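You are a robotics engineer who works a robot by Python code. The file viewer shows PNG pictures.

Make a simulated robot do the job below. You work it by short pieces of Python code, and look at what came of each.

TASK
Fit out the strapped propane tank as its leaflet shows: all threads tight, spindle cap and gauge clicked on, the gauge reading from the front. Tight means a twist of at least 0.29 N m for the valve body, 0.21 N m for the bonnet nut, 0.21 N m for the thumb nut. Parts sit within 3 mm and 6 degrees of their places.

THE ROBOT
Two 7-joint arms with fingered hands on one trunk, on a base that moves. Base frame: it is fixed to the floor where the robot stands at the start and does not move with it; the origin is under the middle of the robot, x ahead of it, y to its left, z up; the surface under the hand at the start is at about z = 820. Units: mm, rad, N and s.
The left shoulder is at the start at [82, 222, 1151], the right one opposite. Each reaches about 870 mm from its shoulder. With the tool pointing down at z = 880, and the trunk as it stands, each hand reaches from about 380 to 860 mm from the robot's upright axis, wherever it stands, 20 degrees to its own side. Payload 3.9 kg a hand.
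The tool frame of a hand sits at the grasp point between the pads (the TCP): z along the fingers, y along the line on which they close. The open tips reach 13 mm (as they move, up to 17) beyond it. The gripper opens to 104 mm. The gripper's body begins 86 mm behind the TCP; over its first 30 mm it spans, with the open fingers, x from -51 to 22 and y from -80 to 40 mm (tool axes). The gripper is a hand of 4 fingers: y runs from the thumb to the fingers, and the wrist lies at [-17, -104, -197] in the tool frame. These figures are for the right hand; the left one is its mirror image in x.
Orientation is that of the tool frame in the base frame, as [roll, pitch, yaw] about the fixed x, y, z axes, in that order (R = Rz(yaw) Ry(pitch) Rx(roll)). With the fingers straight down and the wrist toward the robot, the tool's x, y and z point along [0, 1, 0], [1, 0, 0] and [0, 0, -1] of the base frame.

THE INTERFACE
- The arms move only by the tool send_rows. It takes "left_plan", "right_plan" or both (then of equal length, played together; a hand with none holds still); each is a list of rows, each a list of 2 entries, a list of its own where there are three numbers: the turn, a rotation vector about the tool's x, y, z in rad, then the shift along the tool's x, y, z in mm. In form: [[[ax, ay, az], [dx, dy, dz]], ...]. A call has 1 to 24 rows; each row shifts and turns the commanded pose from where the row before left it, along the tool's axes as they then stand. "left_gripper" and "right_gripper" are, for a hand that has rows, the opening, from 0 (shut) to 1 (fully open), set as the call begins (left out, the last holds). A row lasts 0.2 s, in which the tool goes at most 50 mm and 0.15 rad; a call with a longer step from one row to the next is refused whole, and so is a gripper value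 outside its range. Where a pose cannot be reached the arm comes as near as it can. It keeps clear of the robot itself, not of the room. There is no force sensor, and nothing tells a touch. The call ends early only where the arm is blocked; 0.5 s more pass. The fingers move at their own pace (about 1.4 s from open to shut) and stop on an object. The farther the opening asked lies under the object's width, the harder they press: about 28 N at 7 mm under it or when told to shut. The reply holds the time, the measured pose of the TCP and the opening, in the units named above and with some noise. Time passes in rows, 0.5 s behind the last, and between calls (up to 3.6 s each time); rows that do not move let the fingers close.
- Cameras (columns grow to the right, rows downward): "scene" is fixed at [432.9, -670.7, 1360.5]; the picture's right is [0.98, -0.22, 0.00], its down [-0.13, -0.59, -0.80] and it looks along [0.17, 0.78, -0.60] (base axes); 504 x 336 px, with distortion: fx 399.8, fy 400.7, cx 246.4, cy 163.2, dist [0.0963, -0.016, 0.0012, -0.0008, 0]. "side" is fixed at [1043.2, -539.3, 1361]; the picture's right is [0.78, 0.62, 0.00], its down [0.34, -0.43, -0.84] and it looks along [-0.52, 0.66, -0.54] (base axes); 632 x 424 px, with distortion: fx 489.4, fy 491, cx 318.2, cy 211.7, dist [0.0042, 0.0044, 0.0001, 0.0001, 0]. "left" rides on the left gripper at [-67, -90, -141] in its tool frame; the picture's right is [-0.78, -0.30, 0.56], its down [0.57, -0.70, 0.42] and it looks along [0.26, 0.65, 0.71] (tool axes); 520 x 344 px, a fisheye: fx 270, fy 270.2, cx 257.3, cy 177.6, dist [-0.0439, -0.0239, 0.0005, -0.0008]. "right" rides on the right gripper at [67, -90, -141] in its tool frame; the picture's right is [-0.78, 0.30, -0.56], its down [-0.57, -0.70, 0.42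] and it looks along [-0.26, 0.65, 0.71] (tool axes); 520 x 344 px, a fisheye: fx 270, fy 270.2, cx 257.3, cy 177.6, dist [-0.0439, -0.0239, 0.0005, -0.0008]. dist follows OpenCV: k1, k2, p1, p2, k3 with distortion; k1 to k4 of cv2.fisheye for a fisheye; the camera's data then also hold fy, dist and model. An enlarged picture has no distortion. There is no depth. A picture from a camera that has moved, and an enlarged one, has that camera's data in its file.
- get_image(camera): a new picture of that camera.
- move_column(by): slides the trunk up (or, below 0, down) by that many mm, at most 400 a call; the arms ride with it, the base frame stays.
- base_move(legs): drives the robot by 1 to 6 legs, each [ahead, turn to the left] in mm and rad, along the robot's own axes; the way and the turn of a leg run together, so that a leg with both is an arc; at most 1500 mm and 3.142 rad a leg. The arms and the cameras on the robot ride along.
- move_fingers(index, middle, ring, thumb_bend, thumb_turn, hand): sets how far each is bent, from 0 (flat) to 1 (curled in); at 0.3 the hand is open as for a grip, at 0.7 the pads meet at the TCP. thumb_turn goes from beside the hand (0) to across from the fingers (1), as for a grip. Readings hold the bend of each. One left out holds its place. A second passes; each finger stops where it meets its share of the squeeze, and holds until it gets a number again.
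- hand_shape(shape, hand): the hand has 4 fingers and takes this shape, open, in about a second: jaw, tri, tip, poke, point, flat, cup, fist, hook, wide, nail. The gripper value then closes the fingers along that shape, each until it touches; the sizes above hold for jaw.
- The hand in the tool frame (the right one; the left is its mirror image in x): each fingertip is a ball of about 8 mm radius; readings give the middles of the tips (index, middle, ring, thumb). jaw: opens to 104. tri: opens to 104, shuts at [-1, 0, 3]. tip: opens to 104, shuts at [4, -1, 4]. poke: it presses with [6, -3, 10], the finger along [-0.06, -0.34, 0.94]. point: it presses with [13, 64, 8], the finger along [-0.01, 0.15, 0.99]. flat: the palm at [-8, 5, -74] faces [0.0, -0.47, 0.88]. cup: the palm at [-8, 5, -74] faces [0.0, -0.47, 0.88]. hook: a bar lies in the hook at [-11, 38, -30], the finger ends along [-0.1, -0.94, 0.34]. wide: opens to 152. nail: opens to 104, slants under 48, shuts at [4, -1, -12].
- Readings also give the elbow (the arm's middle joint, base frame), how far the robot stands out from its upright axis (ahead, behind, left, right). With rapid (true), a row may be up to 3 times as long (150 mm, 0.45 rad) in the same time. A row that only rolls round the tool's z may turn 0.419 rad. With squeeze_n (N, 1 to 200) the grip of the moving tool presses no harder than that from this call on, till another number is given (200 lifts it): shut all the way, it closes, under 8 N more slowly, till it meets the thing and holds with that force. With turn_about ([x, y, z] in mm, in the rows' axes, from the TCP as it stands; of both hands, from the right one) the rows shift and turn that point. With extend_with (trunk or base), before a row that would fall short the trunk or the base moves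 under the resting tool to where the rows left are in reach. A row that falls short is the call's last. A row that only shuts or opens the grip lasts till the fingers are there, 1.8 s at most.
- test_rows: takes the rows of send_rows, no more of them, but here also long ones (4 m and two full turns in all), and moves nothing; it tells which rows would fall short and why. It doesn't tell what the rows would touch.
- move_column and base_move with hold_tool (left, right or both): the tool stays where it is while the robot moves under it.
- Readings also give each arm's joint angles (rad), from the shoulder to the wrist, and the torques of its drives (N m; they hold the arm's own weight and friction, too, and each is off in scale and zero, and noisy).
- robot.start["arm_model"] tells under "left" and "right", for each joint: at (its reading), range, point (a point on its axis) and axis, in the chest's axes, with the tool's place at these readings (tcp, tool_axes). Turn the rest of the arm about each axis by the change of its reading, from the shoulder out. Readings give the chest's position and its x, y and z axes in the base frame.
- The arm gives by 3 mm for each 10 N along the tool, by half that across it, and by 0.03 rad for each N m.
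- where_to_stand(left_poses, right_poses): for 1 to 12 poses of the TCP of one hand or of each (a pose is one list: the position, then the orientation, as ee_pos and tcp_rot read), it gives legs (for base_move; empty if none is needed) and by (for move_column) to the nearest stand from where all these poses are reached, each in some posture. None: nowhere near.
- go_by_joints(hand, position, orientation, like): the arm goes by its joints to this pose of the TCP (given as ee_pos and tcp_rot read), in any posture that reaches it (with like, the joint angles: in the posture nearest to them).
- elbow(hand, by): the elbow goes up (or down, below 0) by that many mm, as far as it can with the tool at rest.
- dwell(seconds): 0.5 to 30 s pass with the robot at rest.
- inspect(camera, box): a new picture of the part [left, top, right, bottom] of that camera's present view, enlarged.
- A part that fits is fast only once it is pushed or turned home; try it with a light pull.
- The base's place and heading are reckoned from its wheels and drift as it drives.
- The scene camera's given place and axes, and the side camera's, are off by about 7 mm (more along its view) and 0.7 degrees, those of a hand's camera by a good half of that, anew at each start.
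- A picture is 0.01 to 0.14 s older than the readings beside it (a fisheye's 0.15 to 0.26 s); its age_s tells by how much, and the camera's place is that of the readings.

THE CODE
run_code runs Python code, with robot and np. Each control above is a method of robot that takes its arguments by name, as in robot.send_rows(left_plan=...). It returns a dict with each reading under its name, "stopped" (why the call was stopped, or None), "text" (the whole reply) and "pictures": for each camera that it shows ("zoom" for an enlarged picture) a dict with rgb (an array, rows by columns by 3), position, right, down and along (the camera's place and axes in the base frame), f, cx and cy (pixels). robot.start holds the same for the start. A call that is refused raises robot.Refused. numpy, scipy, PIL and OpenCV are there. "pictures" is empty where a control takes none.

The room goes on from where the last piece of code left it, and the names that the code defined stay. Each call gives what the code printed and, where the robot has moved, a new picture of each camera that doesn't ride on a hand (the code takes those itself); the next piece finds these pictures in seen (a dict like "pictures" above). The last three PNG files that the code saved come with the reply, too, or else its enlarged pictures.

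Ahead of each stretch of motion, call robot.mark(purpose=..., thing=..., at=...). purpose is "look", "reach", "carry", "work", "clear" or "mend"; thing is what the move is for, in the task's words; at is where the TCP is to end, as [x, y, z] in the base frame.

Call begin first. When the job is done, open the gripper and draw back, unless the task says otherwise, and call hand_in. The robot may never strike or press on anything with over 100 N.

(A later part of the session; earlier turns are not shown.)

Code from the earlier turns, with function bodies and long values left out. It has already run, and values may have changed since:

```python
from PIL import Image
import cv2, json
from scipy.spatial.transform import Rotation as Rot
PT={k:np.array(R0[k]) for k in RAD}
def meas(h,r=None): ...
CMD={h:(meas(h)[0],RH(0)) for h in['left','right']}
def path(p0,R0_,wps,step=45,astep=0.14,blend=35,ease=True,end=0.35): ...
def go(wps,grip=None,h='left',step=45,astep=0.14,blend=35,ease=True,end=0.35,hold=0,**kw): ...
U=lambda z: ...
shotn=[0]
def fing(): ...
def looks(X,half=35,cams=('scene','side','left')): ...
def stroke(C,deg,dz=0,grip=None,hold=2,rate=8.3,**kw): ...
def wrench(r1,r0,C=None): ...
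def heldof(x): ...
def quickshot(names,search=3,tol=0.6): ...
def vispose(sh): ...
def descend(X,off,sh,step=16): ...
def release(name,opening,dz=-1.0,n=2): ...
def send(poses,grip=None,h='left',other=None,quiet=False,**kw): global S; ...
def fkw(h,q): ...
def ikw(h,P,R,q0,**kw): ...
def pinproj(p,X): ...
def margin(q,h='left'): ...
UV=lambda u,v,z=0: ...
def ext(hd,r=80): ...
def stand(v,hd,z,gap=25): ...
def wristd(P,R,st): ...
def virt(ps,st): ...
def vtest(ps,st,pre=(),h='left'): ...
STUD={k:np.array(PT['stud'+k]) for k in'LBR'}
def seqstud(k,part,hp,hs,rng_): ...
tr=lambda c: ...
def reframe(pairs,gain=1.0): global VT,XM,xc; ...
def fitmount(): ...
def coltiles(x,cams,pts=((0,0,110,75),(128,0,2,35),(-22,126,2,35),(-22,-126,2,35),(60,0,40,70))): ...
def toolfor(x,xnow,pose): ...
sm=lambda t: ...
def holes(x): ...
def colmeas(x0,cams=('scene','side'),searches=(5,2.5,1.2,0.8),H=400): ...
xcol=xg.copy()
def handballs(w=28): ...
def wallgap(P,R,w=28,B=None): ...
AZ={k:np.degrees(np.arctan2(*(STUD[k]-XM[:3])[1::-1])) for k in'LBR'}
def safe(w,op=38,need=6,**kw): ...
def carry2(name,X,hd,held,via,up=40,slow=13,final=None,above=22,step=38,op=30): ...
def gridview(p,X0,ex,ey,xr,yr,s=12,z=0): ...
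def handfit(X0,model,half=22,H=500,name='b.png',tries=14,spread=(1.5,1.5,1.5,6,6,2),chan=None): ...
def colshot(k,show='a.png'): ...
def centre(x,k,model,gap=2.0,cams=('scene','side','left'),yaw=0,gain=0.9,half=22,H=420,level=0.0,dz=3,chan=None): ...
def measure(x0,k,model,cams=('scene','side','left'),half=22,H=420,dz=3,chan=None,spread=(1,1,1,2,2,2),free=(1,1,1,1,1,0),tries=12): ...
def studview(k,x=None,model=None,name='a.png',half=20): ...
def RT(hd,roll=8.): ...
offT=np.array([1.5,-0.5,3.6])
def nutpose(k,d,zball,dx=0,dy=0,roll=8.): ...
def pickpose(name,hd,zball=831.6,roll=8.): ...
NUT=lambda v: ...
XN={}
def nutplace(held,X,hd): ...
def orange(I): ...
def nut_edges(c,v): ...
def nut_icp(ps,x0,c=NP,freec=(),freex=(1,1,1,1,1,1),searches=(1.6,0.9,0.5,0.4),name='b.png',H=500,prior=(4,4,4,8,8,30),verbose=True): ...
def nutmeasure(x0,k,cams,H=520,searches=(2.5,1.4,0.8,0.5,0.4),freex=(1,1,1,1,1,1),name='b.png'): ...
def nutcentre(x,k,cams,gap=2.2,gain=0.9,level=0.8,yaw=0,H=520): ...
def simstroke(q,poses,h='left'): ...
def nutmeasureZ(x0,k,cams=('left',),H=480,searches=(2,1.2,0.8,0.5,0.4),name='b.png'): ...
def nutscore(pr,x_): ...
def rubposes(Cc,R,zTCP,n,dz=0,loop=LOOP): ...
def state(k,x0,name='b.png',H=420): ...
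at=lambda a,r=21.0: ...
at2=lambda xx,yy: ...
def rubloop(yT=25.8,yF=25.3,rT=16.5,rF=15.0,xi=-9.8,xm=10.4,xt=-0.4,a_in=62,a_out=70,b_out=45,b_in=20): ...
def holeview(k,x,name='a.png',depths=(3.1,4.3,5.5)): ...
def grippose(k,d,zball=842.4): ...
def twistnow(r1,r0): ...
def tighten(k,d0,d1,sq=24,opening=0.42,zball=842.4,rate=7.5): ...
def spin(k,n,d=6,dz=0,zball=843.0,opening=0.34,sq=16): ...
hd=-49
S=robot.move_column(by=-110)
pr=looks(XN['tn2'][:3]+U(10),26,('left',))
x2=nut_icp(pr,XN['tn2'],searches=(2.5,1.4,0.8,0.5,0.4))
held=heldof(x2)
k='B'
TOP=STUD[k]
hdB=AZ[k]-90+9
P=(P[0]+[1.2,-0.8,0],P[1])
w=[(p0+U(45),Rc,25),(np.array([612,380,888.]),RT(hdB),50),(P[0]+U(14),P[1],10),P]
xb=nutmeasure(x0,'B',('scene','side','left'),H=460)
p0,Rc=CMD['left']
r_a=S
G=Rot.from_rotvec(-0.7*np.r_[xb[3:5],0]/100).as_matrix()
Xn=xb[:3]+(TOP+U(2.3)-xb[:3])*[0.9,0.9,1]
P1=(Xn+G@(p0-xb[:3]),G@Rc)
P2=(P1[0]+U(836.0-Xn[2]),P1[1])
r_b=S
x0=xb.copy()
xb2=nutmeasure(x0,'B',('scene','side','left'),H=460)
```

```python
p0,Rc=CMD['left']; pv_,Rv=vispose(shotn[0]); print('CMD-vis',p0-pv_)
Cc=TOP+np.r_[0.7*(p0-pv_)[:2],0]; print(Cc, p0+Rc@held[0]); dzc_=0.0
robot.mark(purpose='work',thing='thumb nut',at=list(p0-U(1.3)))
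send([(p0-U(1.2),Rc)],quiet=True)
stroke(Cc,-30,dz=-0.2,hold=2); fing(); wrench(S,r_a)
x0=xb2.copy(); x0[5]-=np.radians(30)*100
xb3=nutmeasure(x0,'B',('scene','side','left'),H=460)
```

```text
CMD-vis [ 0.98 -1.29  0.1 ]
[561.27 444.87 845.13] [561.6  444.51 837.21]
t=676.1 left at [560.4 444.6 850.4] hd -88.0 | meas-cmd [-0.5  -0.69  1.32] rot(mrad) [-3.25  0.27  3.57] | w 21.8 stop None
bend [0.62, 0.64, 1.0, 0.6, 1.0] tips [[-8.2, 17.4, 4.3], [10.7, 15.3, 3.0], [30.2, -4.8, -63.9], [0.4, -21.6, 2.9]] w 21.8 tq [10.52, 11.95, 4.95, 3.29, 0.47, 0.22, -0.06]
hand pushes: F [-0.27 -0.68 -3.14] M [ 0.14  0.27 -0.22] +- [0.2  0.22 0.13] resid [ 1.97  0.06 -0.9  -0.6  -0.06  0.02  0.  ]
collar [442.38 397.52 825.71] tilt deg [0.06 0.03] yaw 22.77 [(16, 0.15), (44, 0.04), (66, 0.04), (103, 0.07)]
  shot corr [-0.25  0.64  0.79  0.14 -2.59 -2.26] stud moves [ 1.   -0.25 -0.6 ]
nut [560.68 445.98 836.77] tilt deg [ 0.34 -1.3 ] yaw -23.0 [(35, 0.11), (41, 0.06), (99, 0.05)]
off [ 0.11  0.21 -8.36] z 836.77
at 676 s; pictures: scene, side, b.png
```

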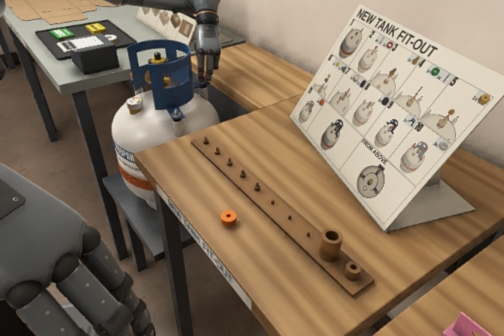

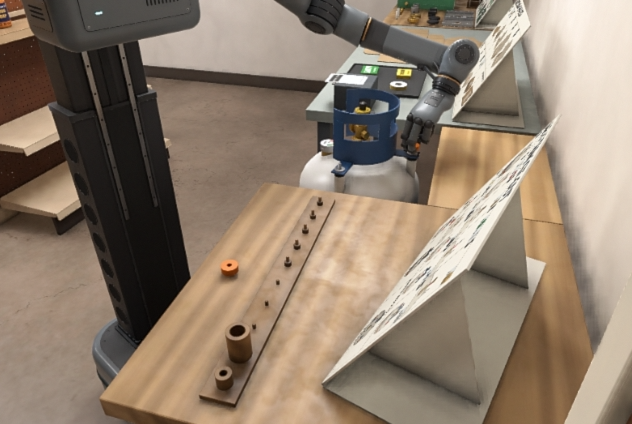

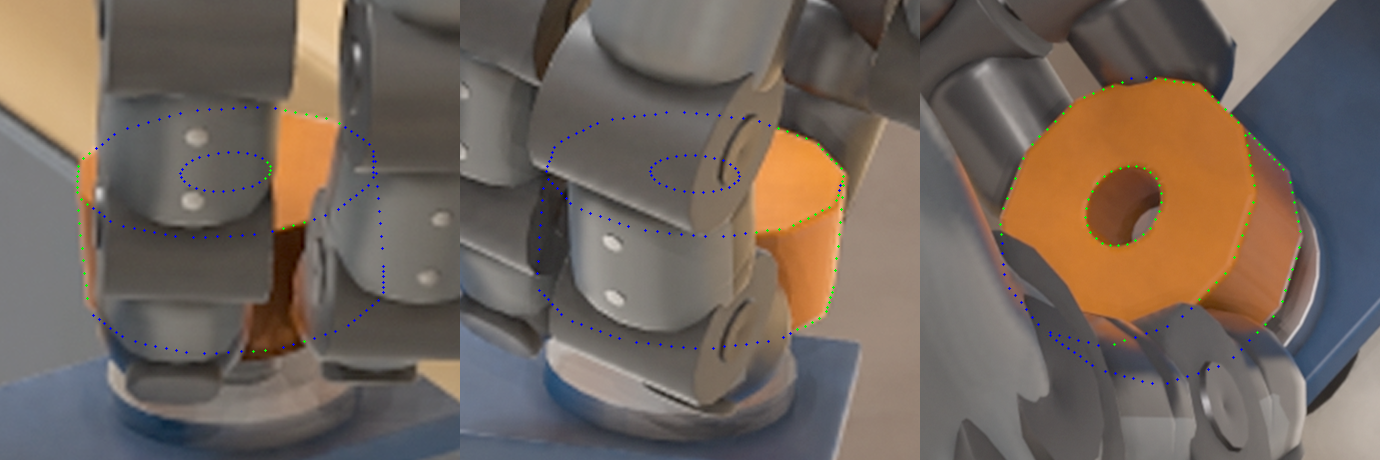

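```python
spin('B',4,d=6,zball=845,dz=-1)
print(S['left_joint angles'],S['chest position'])
x0=xb3.copy(); x0[2]=834.3
xb4,_=nutmeasureZ(x0,'B',cams=('scene','side','left'),H=460)
```

```text
t=690.0 left at [557.7 443.9 847. ] hd -61.3 | meas-cmd [-1.81 -0.   -0.77] rot(mrad) [-3.49  3.08 -1.48] | w 35.8 stop None
bend [0.57, 0.57, 0.95, 0.56, 1.0] tips [[-9.3, 24.8, 4.3], [10.7, 25.4, 4.0], [30.1, -6.1, -54.1], [-1.1, -25.9, 2.4]] w 35.8 tq [9.4, 12.48, 6.92, 4.86, 1.18, 0.17, 0.06]
[0.08, 0.841, 0.106, 0.969, -1.625, 1.447, 1.553] [86.3, 7.0, 1293.4]
collar [442.07 396.87 825.41] tilt deg [-0.11 -0.13] yaw 22.75 [(18, 0.2), (53, 0.08), (62, 0.07), (115, 0.07)]
  shot corr [-1.25  0.21  0.88 -2.83  0.59 -3.22] stud moves [ 1.34  0.39 -0.49]
nut [560.32 445.96 834.35] tilt deg [0. 0.] yaw -13.6 [(78, 0.07), (28, 0.03), (111, 0.05)]
off [-0.26  0.19] z 834.35 yaw mod 30: 16.4
at 690 s; pictures: scene, side, b.png
```

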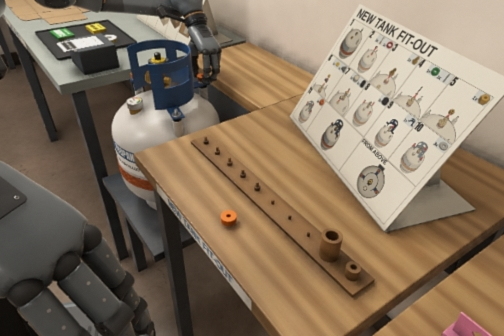

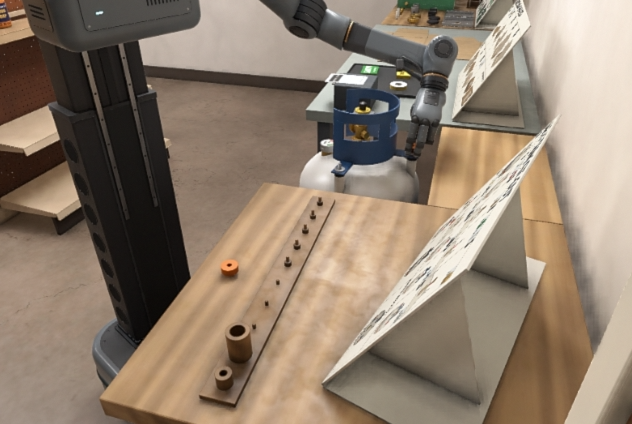

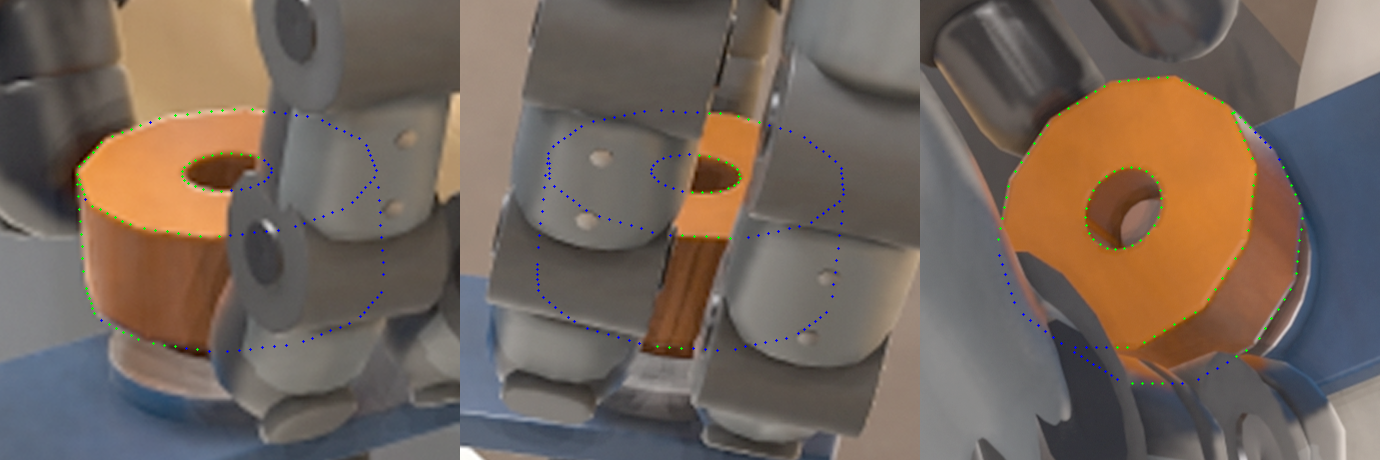

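```python
spin('B',4,d=6,zball=844,dz=-1)
x0=xb4.copy(); x0[2]=832.1
xb5,_=nutmeasureZ(x0,'B',cams=('scene','side','left'),H=460)
```

```text
t=701.7 left at [559.6 444.  847.7] hd -61.3 | meas-cmd [0.09 0.1  0.93] rot(mrad) [-2.52  1.32 -1.49] | w 35.9 stop None
bend [0.57, 0.57, 0.95, 0.55, 1.0] tips [[-9.3, 25.6, 4.3], [11.9, 25.1, 3.7], [30.1, -6.1, -54.1], [0.9, -26.0, 2.1]] w 35.9 tq [9.17, 13.52, 7.4, 4.48, 1.19, 0.29, -0.03]
collar [443.67 396.38 824.46] tilt deg [-0.08 -0.07] yaw 22.86 [(18, 0.18), (52, 0.06), (63, 0.07), (114, 0.06)]
  shot corr [-0.34  0.02 -0.77 -1.32  0.62 -1.4 ] stud moves [-0.19  0.65  0.56]
nut [560.29 446.   831.86] tilt deg [0. 0.] yaw -7.7 [(77, 0.08), (27, 0.03), (120, 0.06)]
off [-0.29  0.23] z 831.86 yaw mod 30: 22.3
at 702 s; pictures: scene, side, b.png
```

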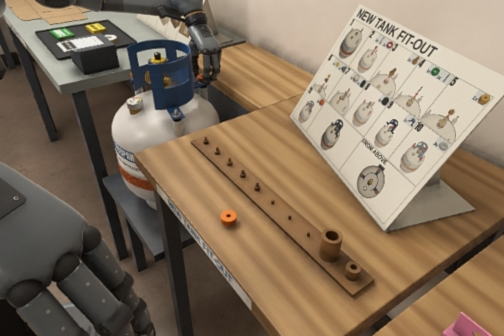

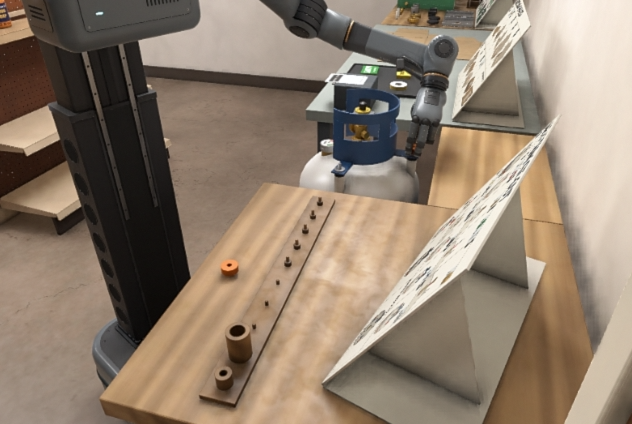

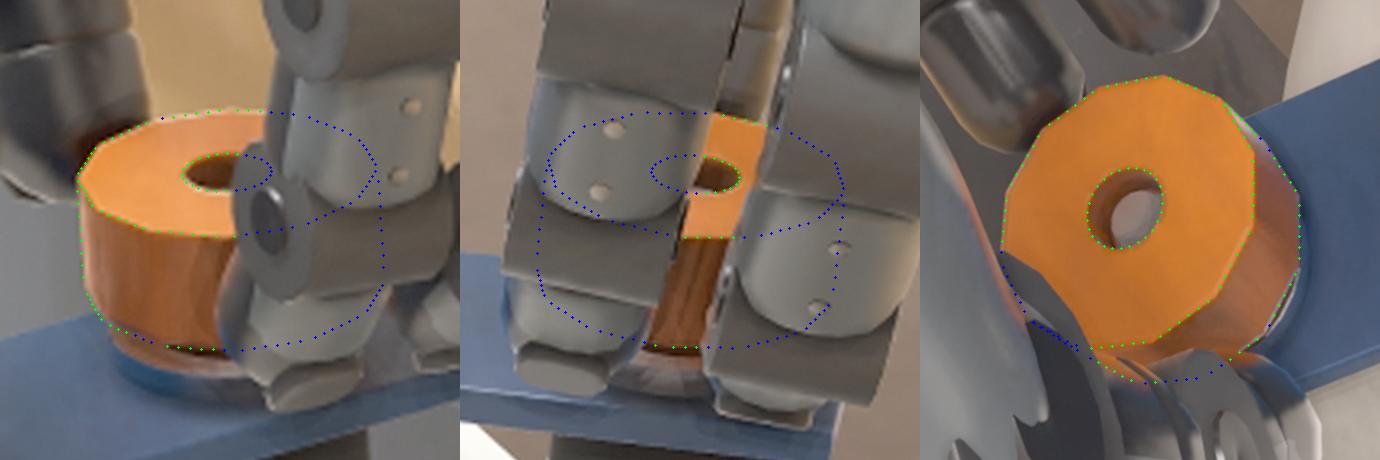

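```python
k='B'
tighten('B',30,-18,sq=28); r_t=S
print(S['left_joint angles'],'twist vs cmd mrad',1000*Rot.from_matrix(meas('left')[1]@CMD['left'][1].T).as_rotvec())
x0=xb5.copy(); x0[5]-=np.radians(18)*100
xb6,_=nutmeasureZ(x0,'B',cams=('scene','side','left'),H=460)
```

```text
t=707.3 left at [560.8 444.9 847.9] hd -84.8 | meas-cmd [1.13 1.07 1.73] rot(mrad) [-3.66  1.06  6.67] | w 17.1 stop None
bend [0.64, 0.65, 1.0, 0.61, 1.0] tips [[-8.1, 17.6, 3.8], [11.4, 15.4, 2.9], [29.8, -3.8, -64.2], [-2.4, -20.1, 3.2]] w 17.1 tq [11.27, 13.07, 6.44, 4.41, 1.14, 0.45, -0.07]
[0.288, 0.874, -0.065, 0.752, -1.665, 1.646, 1.192] twist vs cmd mrad [-3.66  1.06  6.67]
collar [442.77 397.06 824.14] tilt deg [-0.06  0.03] yaw 22.92 [(15, 0.15), (39, 0.04), (66, 0.04), (99, 0.06)]
  shot corr [-1.09 -0.4  -0.52 -0.43 -0.24  0.11] stud moves [ 0.73 -0.15  1.07]
nut [560.32 446.04 831.77] tilt deg [0. 0.] yaw -15.2 [(46, 0.07), (32, 0.1), (89, 0.05)]
off [-0.25  0.27] z 831.77 yaw mod 30: 14.8
at 707 s; pictures: scene, side, b.png
```

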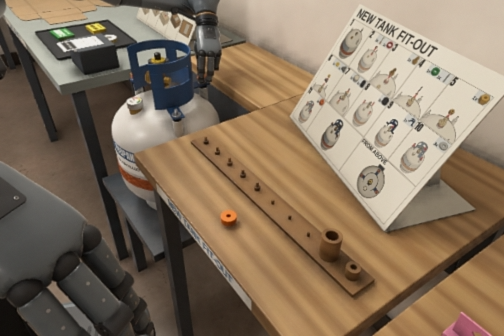

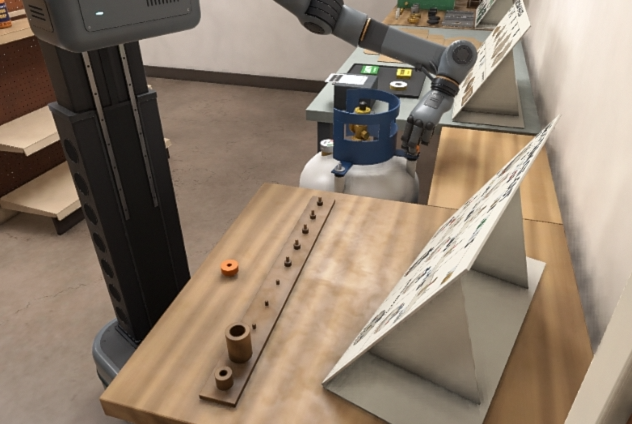

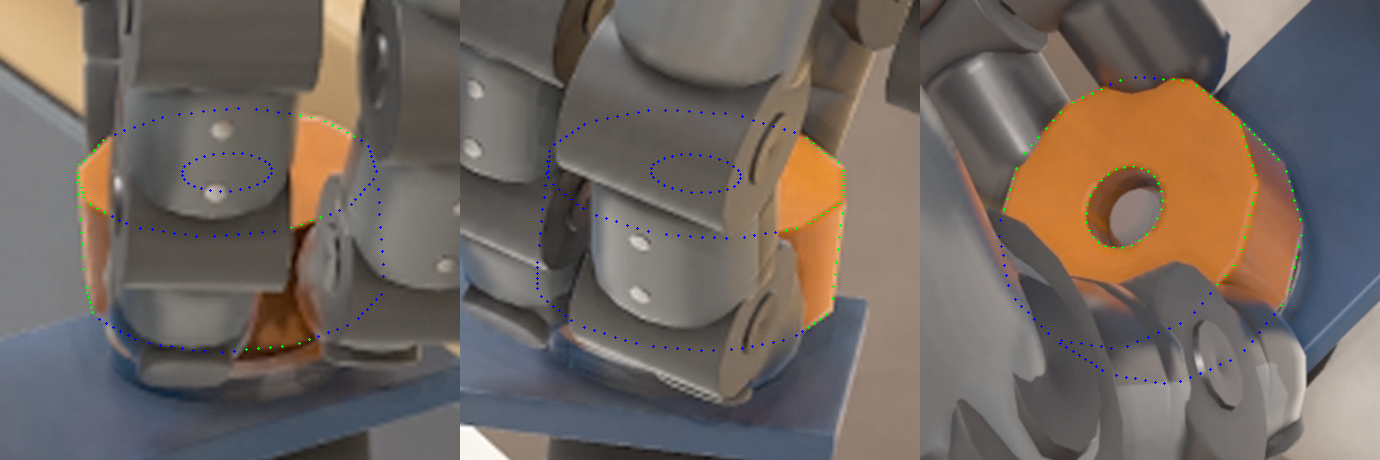

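```python
r_t0=S
tighten('B',30,-18,sq=28); r_t=S
print(S['left_joint angles'],'twist vs cmd mrad',1000*Rot.from_matrix(meas('left')[1]@CMD['left'][1].T).as_rotvec())
twistnow(r_t,r_t0)
x0=xb6.copy(); x0[5]-=np.radians(18)*100
xb7,_=nutmeasureZ(x0,'B',cams=('scene','side','left'),H=460)
```

```text
t=714.9 left at [559.3 443.7 845.6] hd -84.7 | meas-cmd [-0.37 -0.13 -0.57] rot(mrad) [-2.94  4.13  8.54] | w 16.6 stop None
bend [0.65, 0.66, 1.0, 0.6, 0.99] tips [[-7.6, 13.6, 3.4], [10.9, 14.4, 2.4], [29.9, -4.0, -64.6], [-4.2, -20.1, 1.8]] w 16.6 tq [10.22, 14.94, 6.35, 3.97, 0.59, 1.07, -0.17]
[0.281, 0.873, -0.056, 0.761, -1.669, 1.648, 1.197] twist vs cmd mrad [-2.94  4.13  8.54]
hand pushes: F [-2.89  2.57  1.97] M [ 0.03  0.02 -0.26] +- [0.21 0.22 0.13] resid [ 0.03  0.04 -0.06  0.06 -0.01 -0.    0.  ]
  wrist twist mrad [0.7 3.1 1.9]
collar [443.7  398.34 825.38] tilt deg [0.08 0.12] yaw 22.84 [(14, 0.17), (38, 0.04), (62, 0.04), (98, 0.08)]
  shot corr [ 0.59 -0.81  0.77  0.89 -3.16 -0.61] stud moves [-0.29 -1.21 -0.12]
nut [560.3  446.   831.73] tilt deg [0. 0.] yaw -41.8 [(39, 0.07), (35, 0.12), (79, 0.04)]
off [-0.28  0.23] z 831.73 yaw mod 30: 18.2
at 715 s; pictures: scene, side, b.png
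```

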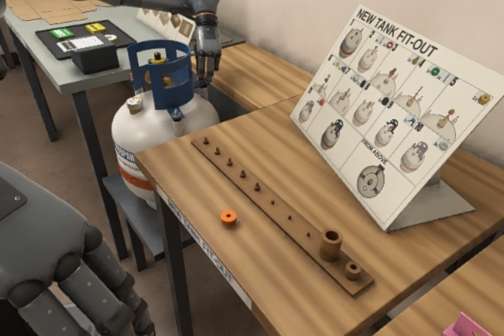

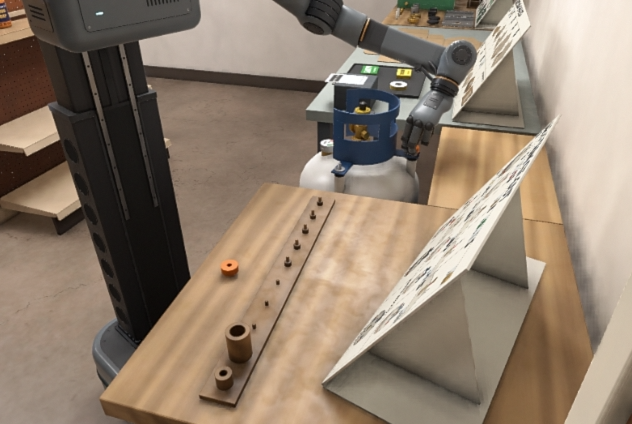

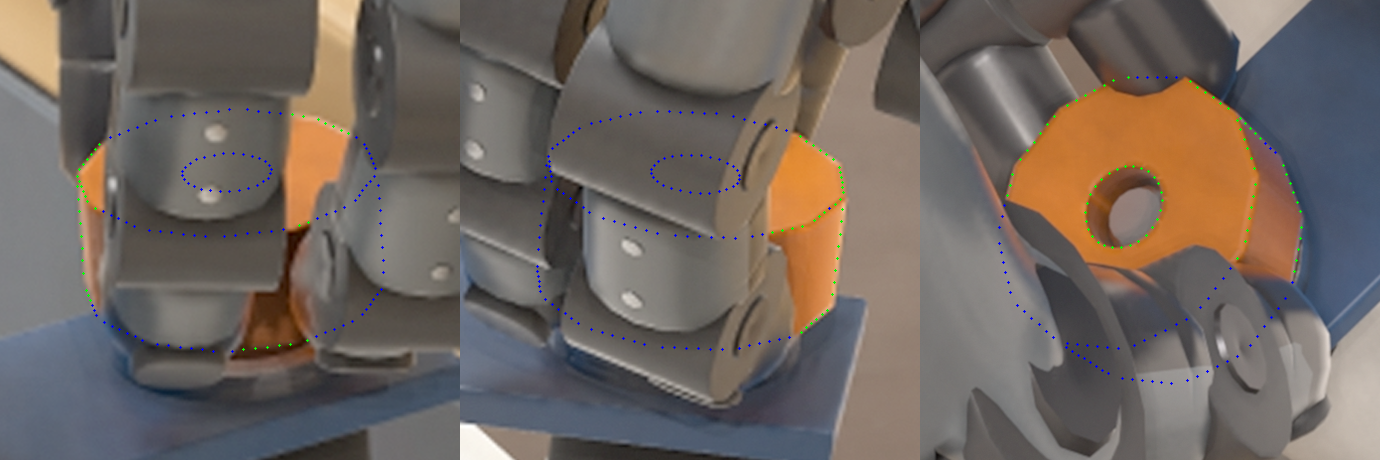

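```python
r_t1=S
robot.mark(purpose='work',thing='thumb nut',at=list(CMD['left'][0]))
send([CMD['left']]*2,0.42,quiet=True); r_baseB=S; fing()
print('stroke 1'); twistnow(r_t0,r_baseB); print('stroke 2'); twistnow(r_t1,r_baseB)
tighten('B',20,-18,sq=28); r_t=S
twistnow(r_t,r_baseB)
x0=xb7.copy(); x0[5]-=np.radians(15)*100
xb8,_=nutmeasureZ(x0,'B',cams=('scene','side','left'),H=460)
```

```text
bend [0.53, 0.53, 0.95, 0.53, 1.0] tips [[-9.3, 29.9, 4.0], [10.8, 30.4, 3.9], [29.7, -6.2, -54.5], [-0.8, -31.1, 2.9]] w 44.7 tq [11.14, 13.07, 6.5, 4.5, 1.1, 0.5, 0.05]
stroke 1
hand pushes: F [ 0.36  0.18 -0.28] M [-0.06 -0.03 -0.1 ] +- [0.21 0.23 0.13] resid [ 0.01  0.06 -0.07 -0.16  0.03  0.   -0.  ]
  wrist twist mrad [-1.7 -3.2  3.3]
stroke 2
hand pushes: F [-2.52  2.75  1.68] M [-0.03 -0.01 -0.36] +- [0.21 0.22 0.13] resid [ 0.04  0.1  -0.13 -0.1   0.02 -0.   -0.  ]
  wrist twist mrad [-1.  -0.1  5.1]
t=722.1 left at [562.3 444.6 845.5] hd -84.5 | meas-cmd [ 2.63  0.77 -0.67] rot(mrad) [-2.23 -3.84 12.53] | w 16.8 stop None
bend [0.63, 0.68, 1.0, 0.6, 0.98] tips [[-7.4, 17.2, 4.6], [10.9, 12.2, 1.8], [30.9, -4.2, -65.2], [-3.9, -20.9, 3.1]] w 16.8 tq [8.45, 15.26, 5.67, 3.32, 0.35, 2.03, -0.07]
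hand pushes: F [-6.83  2.7   2.97] M [-0.09 -0.05 -0.41] +- [0.21 0.22 0.13] resid [-0.03  0.19 -0.22 -0.22  0.05 -0.   -0.  ]
  wrist twist mrad [-0.3 -8.1  9.1]
collar [442.68 397.25 824.69] tilt deg [-0.02  0.07] yaw 22.94 [(15, 0.16), (40, 0.04), (68, 0.04), (99, 0.07)]
  shot corr [-0.87 -0.15 -0.01  0.23 -0.9   0.58] stud moves [ 0.83 -0.36  0.56]
nut [560.32 446.03 831.71] tilt deg [0. 0.] yaw -49.8 [(59, 0.08), (22, 0.13), (87, 0.05)]
off [-0.26  0.26] z 831.71 yaw mod 30: 10.2
at 722 s; pictures: scene, side, b.png
```

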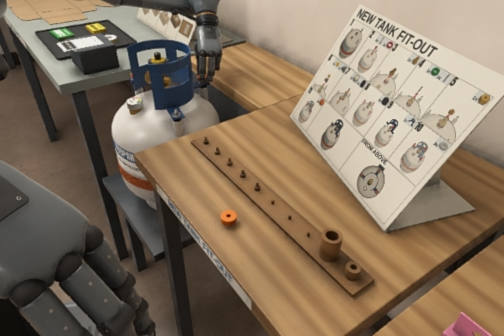

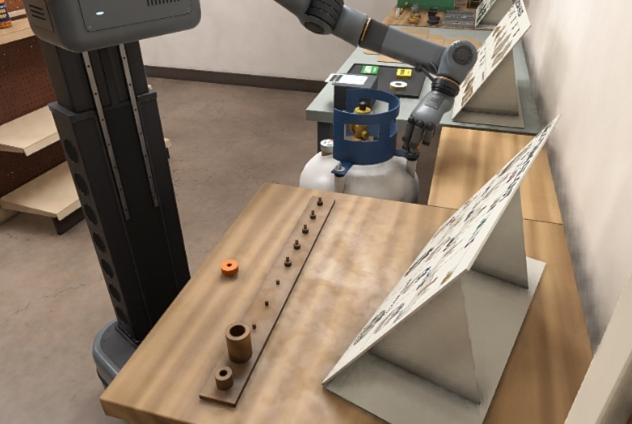

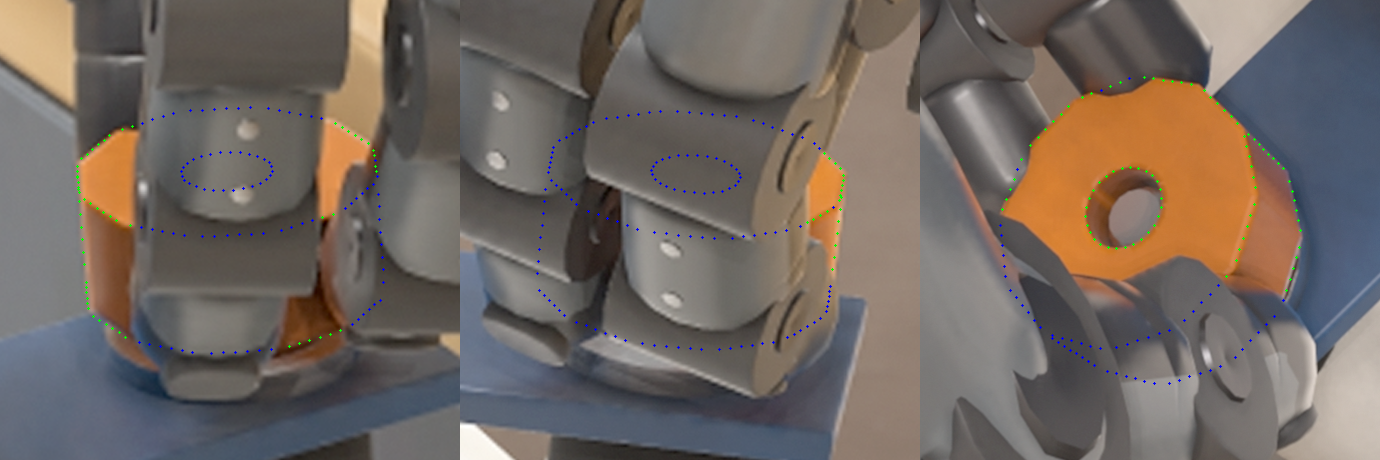

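```python
p0,Rc=CMD['left']; hd=-113.6
pk=pickpose('tn3',hd); hov=pk[0]+U(34)
out=np.array([np.cos(np.radians(AZ['B'])),np.sin(np.radians(AZ['B'])),0])
w=[(p0+U(38)+3*out,Rc,14),(np.array([612,360,895.]),RT(-88),60),(np.array([575,60,895.]),RT(-104),80),(hov+[1,-1,0],pk[1])]
safe(w,op=44)
release('thumb nut',0.44,dz=0,n=2)
robot.mark(purpose='reach',thing='thumb nut',at=list(hov))
go(w,hold=3)
print(S['left_joint angles'],S['left_elbow'],S['chest position'])
sh=quickshot(['tn3']); print(vispose(sh)[0],CMD['left'][0])
im=robot.get_image(camera='left')['pictures']['left']; Image.fromarray(cv2.resize(im['rgb'],None,fx=2,fy=2,interpolation=cv2.INTER_CUBIC)).save('a.png')
```

```text
wall gap 13.8 [-10.  38.  -5.] [561. 444. 858.] every row is in reach
t=727.9 left at [ 534.  -124.5  868.7] hd -113.7 | meas-cmd [-1.25  1.73 -0.67] rot(mrad) [ 3.3   1.15 -1.47] | w 46.0 stop None
[0.698, 0.103, -0.658, 0.977, -1.962, 1.419, 1.826] [376.2, 198.8, 1084.2] [88.1, 7.8, 1293.8]
shot 127 {'tn3': [0.0, 0.1]}
  used ['tn3'] [-0.03 -0.06  0.02  0.08 -0.04  0.01] [0.]
[ 533.79 -124.22  869.29] [ 535.25 -126.23  869.37]
at 728 s; pictures: scene, side, a.png
```

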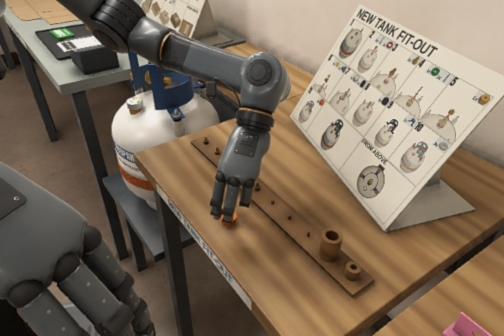

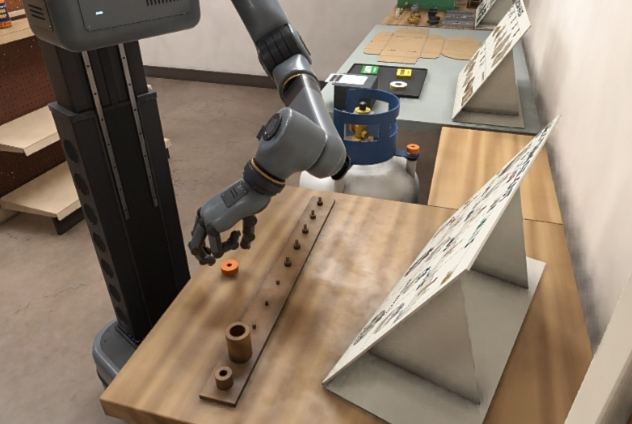

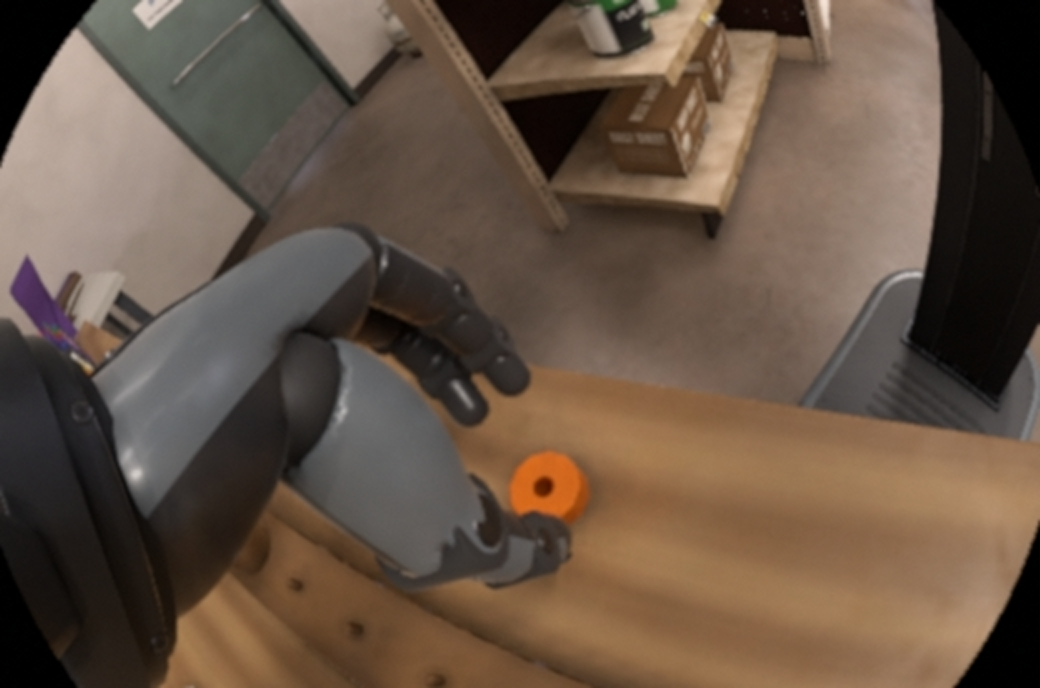

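```python
descend(np.r_[PT['tn3'][:2],831.0],offT,sh)
send([CMD['left']]*3,0.0,squeeze_n=12); fing()
pr=looks(XN['tn3'][:3]+U(10),26,('left',))
x3=nut_icp(pr,XN['tn3'],searches=(2.5,1.4,0.8,0.5,0.4))
held=heldof(x3); print(held)
k='R'; TOP=STUD[k]; hdR=AZ[k]-90+9
for d in(9,14,18):
    P=nutplace(held,TOP+U(6),AZ[k]-90+d); print(d,P[0],wallgap(*P,w=24))
```

```text
vis [ 533.79 -124.22  869.29] d [  0.46  -1.01 -34.51]
t=731.1 left at [ 533.9 -126.6  835.6] hd -113.7 | meas-cmd [-1.82  0.64  0.74] rot(mrad) [ 1.49  1.94 -1.19] | w 20.9 stop None
bend [0.64, 0.64, 1.0, 0.6, 1.0] tips [[-7.6, 15.1, 3.7], [10.9, 15.9, 3.5], [29.9, -5.6, -61.9], [0.9, -22.0, 2.2]] w 20.9 tq [15.96, -2.44, 5.07, 6.23, 1.22, 0.22, -0.01]
nut [ 534.33 -125.44  820.72] tilt deg [-0.51  0.49] yaw -22.9 [(102, 0.03)]
(array([ 2.8 , -0.47, 15.09]), array([-0.14, -0.01, -0.99]))
9 [470.   271.7  866.43] (np.float64(28.3801692079646), array([-9., 20.,  3.]))
14 [469.97 271.62 866.43] (np.float64(27.98102571833296), array([  0., -31., -16.]))
18 [469.95 271.56 866.43] (np.float64(25.846337430062917), array([  0., -31., -16.]))
at 731 s; pictures: scene, side, b.png
```

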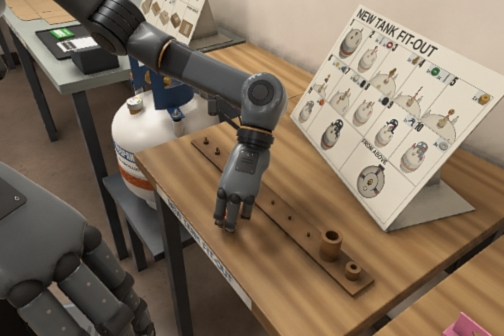

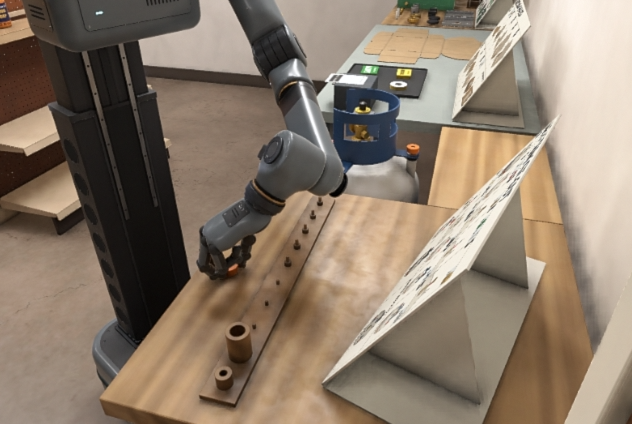

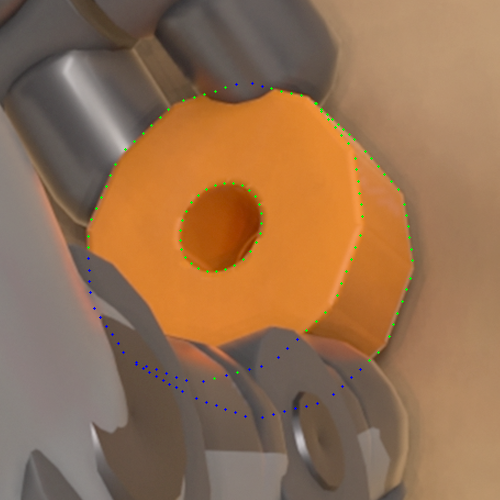

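```python
p0,Rc=CMD['left']; P=nutplace(held,TOP+U(6),hdR); P=(P[0]+[1.2,-1.2,0],P[1])
w=[(p0+U(45),Rc,25),(np.array([492,175,890.]),RT(hdR+4),50),(P[0]+U(14),P[1],10),P]
safe(w,op=30)
q=np.array(S['left_joint angles'])
def armgap(q):
    J=fkw('left',q)[2]; best=1e9
    for a,b in((J[2],J[3]),(J[3],J[4]),(J[4],J[5]),(J[5],J[6])):
        for t in np.linspace(0,1,12):
            X=a+(b-a)*t; r=np.hypot(*(X[:2]-xcol[:2])); best=min(best,np.hypot(max(0,r-86),max(0,X[2]-950)))
    return best,J[3].round(),J[5].round()
for Pp,Rp in path(*CMD['left'],w)+[grippose('R',d) if False else nutpose('R',d,842.4) for d in(9,-5,-20,0,30)]:
    q,ok=ikw('left',Pp,Rp,q); print(ok,q.round(2),armgap(q))
```

```text
wall gap 30.6 [-9. 22.  3.] [471. 270. 866.] every row is in reach
True [ 0.7   0.09 -0.67  0.93 -1.96  1.4   1.8 ] (np.float64(183.2148020804841), array([ 381.,  196., 1087.]), array([ 618.,  -49., 1052.]))
True [ 0.68  0.16 -0.66  1.06 -1.93  1.49  1.8 ] (np.float64(167.81078451836206), array([ 381.,  219., 1085.]), array([ 619.,  -27., 1073.]))
True [ 0.64  0.25 -0.66  1.14 -1.89  1.57  1.71] (np.float64(147.91874165417363), array([ 376.,  248., 1081.]), array([ 619.,    7., 1075.]))
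True [ 0.6   0.34 -0.66  1.22 -1.86  1.65  1.61] (np.float64(131.81966571557928), array([ 370.,  275., 1081.]), array([ 619.,   40., 1076.]))
True [ 0.57  0.43 -0.66  1.28 -1.83  1.72  1.51] (np.float64(119.51626189330271), array([ 363.,  302., 1083.]), array([ 618.,   73., 1077.]))
True [ 0.54  0.52 -0.65  1.34 -1.8   1.79  1.4 ] (np.float64(112.73437210629687), array([ 355.,  329., 1088.]), array([ 615.,  106., 1079.]))
True [ 0.51  0.62 -0.65  1.39 -1.78  1.84  1.28] (np.float64(115.84859580587272), array([ 347.,  354., 1095.]), array([ 612.,  138., 1080.]))
True [ 0.48  0.71 -0.64  1.44 -1.77  1.89  1.16] (np.float64(124.34924906822835), array([ 336.,  379., 1105.]), array([ 607.,  170., 1081.]))
True [ 0.43  0.81 -0.63  1.48 -1.76  1.9   1.05] (np.float64(131.8477282905303), array([ 321.,  404., 1115.]), array([ 598.,  207., 1080.]))
True [ 0.38  0.89 -0.6   1.51 -1.76  1.9   0.97] (np.float64(134.0579404200637), array([ 305.,  424., 1125.]), array([ 590.,  240., 1077.]))
True [ 0.34  0.94 -0.59  1.52 -1.75  1.89  0.9 ] (np.float64(120.74981698570545), array([ 294.,  437., 1133.]), array([ 583.,  264., 1074.]))
True [ 0.33  0.94 -0.6   1.49 -1.77  1.87  0.87] (np.float64(108.52636797483414), array([ 292.,  436., 1131.]), array([ 582.,  268., 1060.]))
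True [ 0.33  0.91 -0.62  1.43 -1.79  1.85  0.84] (np.float64(96.26338241257614), array([ 294.,  431., 1124.]), array([ 583.,  270., 1039.]))
True [ 0.39  0.91 -0.71  1.46 -1.87  1.9   0.68] (np.float64(107.73697785227297), array([ 306.,  428., 1129.]), array([ 580.,  243., 1039.]))
True [ 0.44  0.92 -0.79  1.51 -1.95  1.93  0.52] (np.float64(116.09116195354947), array([ 316.,  426., 1136.]), array([ 569.,  216., 1039.]))
True [ 0.37  0.91 -0.67  1.45 -1.84  1.88  0.74] (np.float64(103.89078866342881), array([ 302.,  428., 1127.]), array([ 582.,  252., 1039.]))
True [ 0.23  0.91 -0.49  1.42 -1.7   1.75  1.07] (np.float64(76.480827447169), array([ 268.,  437., 1117.]), array([ 576.,  310., 1039.]))
at 731 s; pictures: scene, side
```

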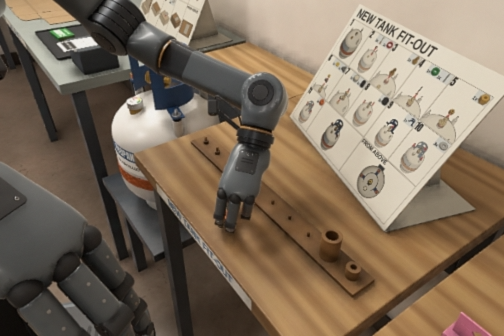

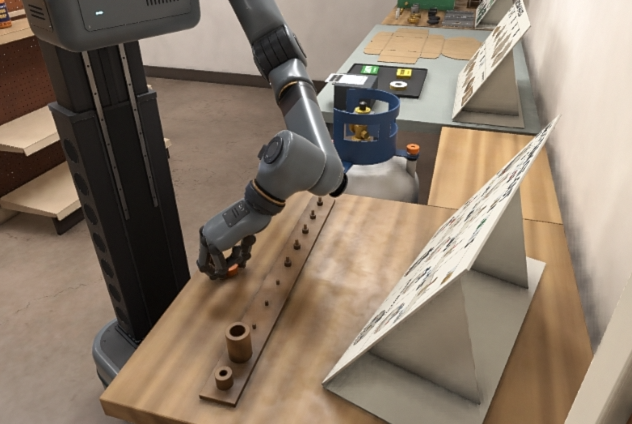

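```python
robot.mark(purpose='carry',thing='thumb nut',at=list(P[0]))
go(w,hold=3); fing(); print(S['left_joint angles'],S['left_elbow'],S['chest position'],armgap(S['left_joint angles']))
x0=np.r_[TOP+U(6),0,0,x3[5]+np.radians(hdR-hd)*100]
xr=nutmeasure(x0,'R',('scene','side','left'),H=460)
```

```text
t=734.2 left at [471.6 272.8 868.5] hd -158.1 | meas-cmd [0.4  2.3  2.07] rot(mrad) [-0.29 -1.22  2.53] | w 20.4 stop None
bend [0.64, 0.64, 1.0, 0.6, 1.0] tips [[-7.6, 15.1, 3.7], [10.9, 15.9, 3.5], [30.3, -5.6, -65.0], [-0.7, -22.1, 3.0]] w 20.4 tq [13.03, 8.72, 8.56, 2.87, 1.03, 0.65, -0.02]
[0.436, 1.042, -0.787, 1.491, -1.627, 1.761, 0.881] [305.3, 448.4, 1160.9] [88.0, 8.3, 1293.9] (np.float64(108.92586822370471), array([ 308.,  449., 1161.]), array([ 583.,  271., 1062.]))
collar [441.9  398.11 826.26] tilt deg [-0.1   0.25] yaw 23.02 [(21, 0.19), (54, 0.11), (59, 0.08), (43, 0.1)]
  shot corr [-1.06  1.33  0.76 -3.12  2.37  2.28] stud moves [ 1.35 -1.28 -1.09]
nut [473.33 272.72 852.72] tilt deg [ 0.3  -1.79] yaw -66.9 [(79, 0.12), (140, 0.08), (90, 0.04)]
off [2.46 1.46 7.61] z 852.72
at 734 s; pictures: scene, side, b.png
```

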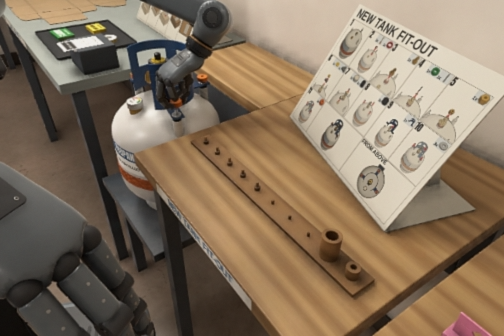

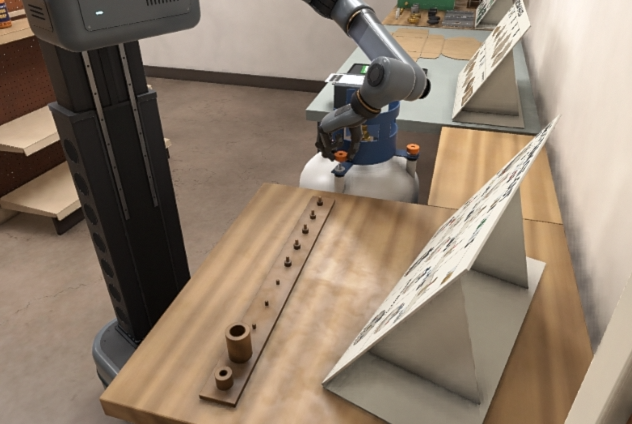

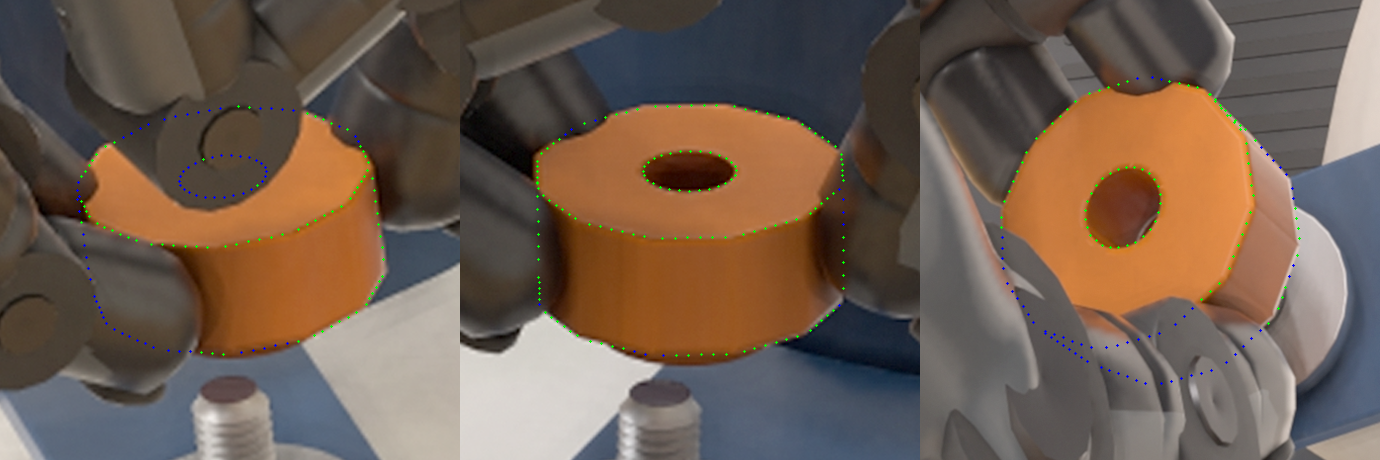

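```python
xr1=nutcentre(xr,'R',('scene','side','left'),gap=2.2,gain=0.95,H=460); r_a=S
ims=[]
for c,p in looks(TOP+U(4),24,('scene','side')).items():
    s=600/p['rgb'].shape[0]; I=cv2.resize((255*(p['rgb']/255.)**0.7).astype(np.uint8),None,fx=s,fy=s,interpolation=cv2.INTER_CUBIC)
    for X,col in((TOP,(255,0,0)),(TOP+U(-8),(255,0,0)),(xr1[:3],(0,255,0))):
        u=pinproj(p,np.array([X]))[0][0]; cv2.circle(I,tuple(np.round((u+.5)*s-.5).astype(int).tolist()),3,col,-1)
    ims.append(I[:600,:800])
Image.fromarray(np.hstack(ims)).save('a.png')
```

```text
t=735.3 left at [468.4 270.4 862.6] hd -158.3 | meas-cmd [-0.81  1.23  0.98] rot(mrad) [ 0.63  3.66 -1.43] | w 20.4 stop None
collar [442.79 397.19 824.9 ] tilt deg [-0.05  0.55] yaw 22.99 [(20, 0.16), (53, 0.08), (57, 0.08), (38, 0.08)]
  shot corr [-0.83 -1.36 -0.1  -7.91  2.52  4.34] stud moves [ 0.42 -0.33  0.51]
nut [470.38 271.   847.11] tilt deg [ 0.08 -0.02] yaw -67.2 [(75, 0.08), (138, 0.06), (92, 0.07)]
off [-0.49 -0.25  2.  ] z 847.11
at 735 s; pictures: scene, side, b.png, a.png
```

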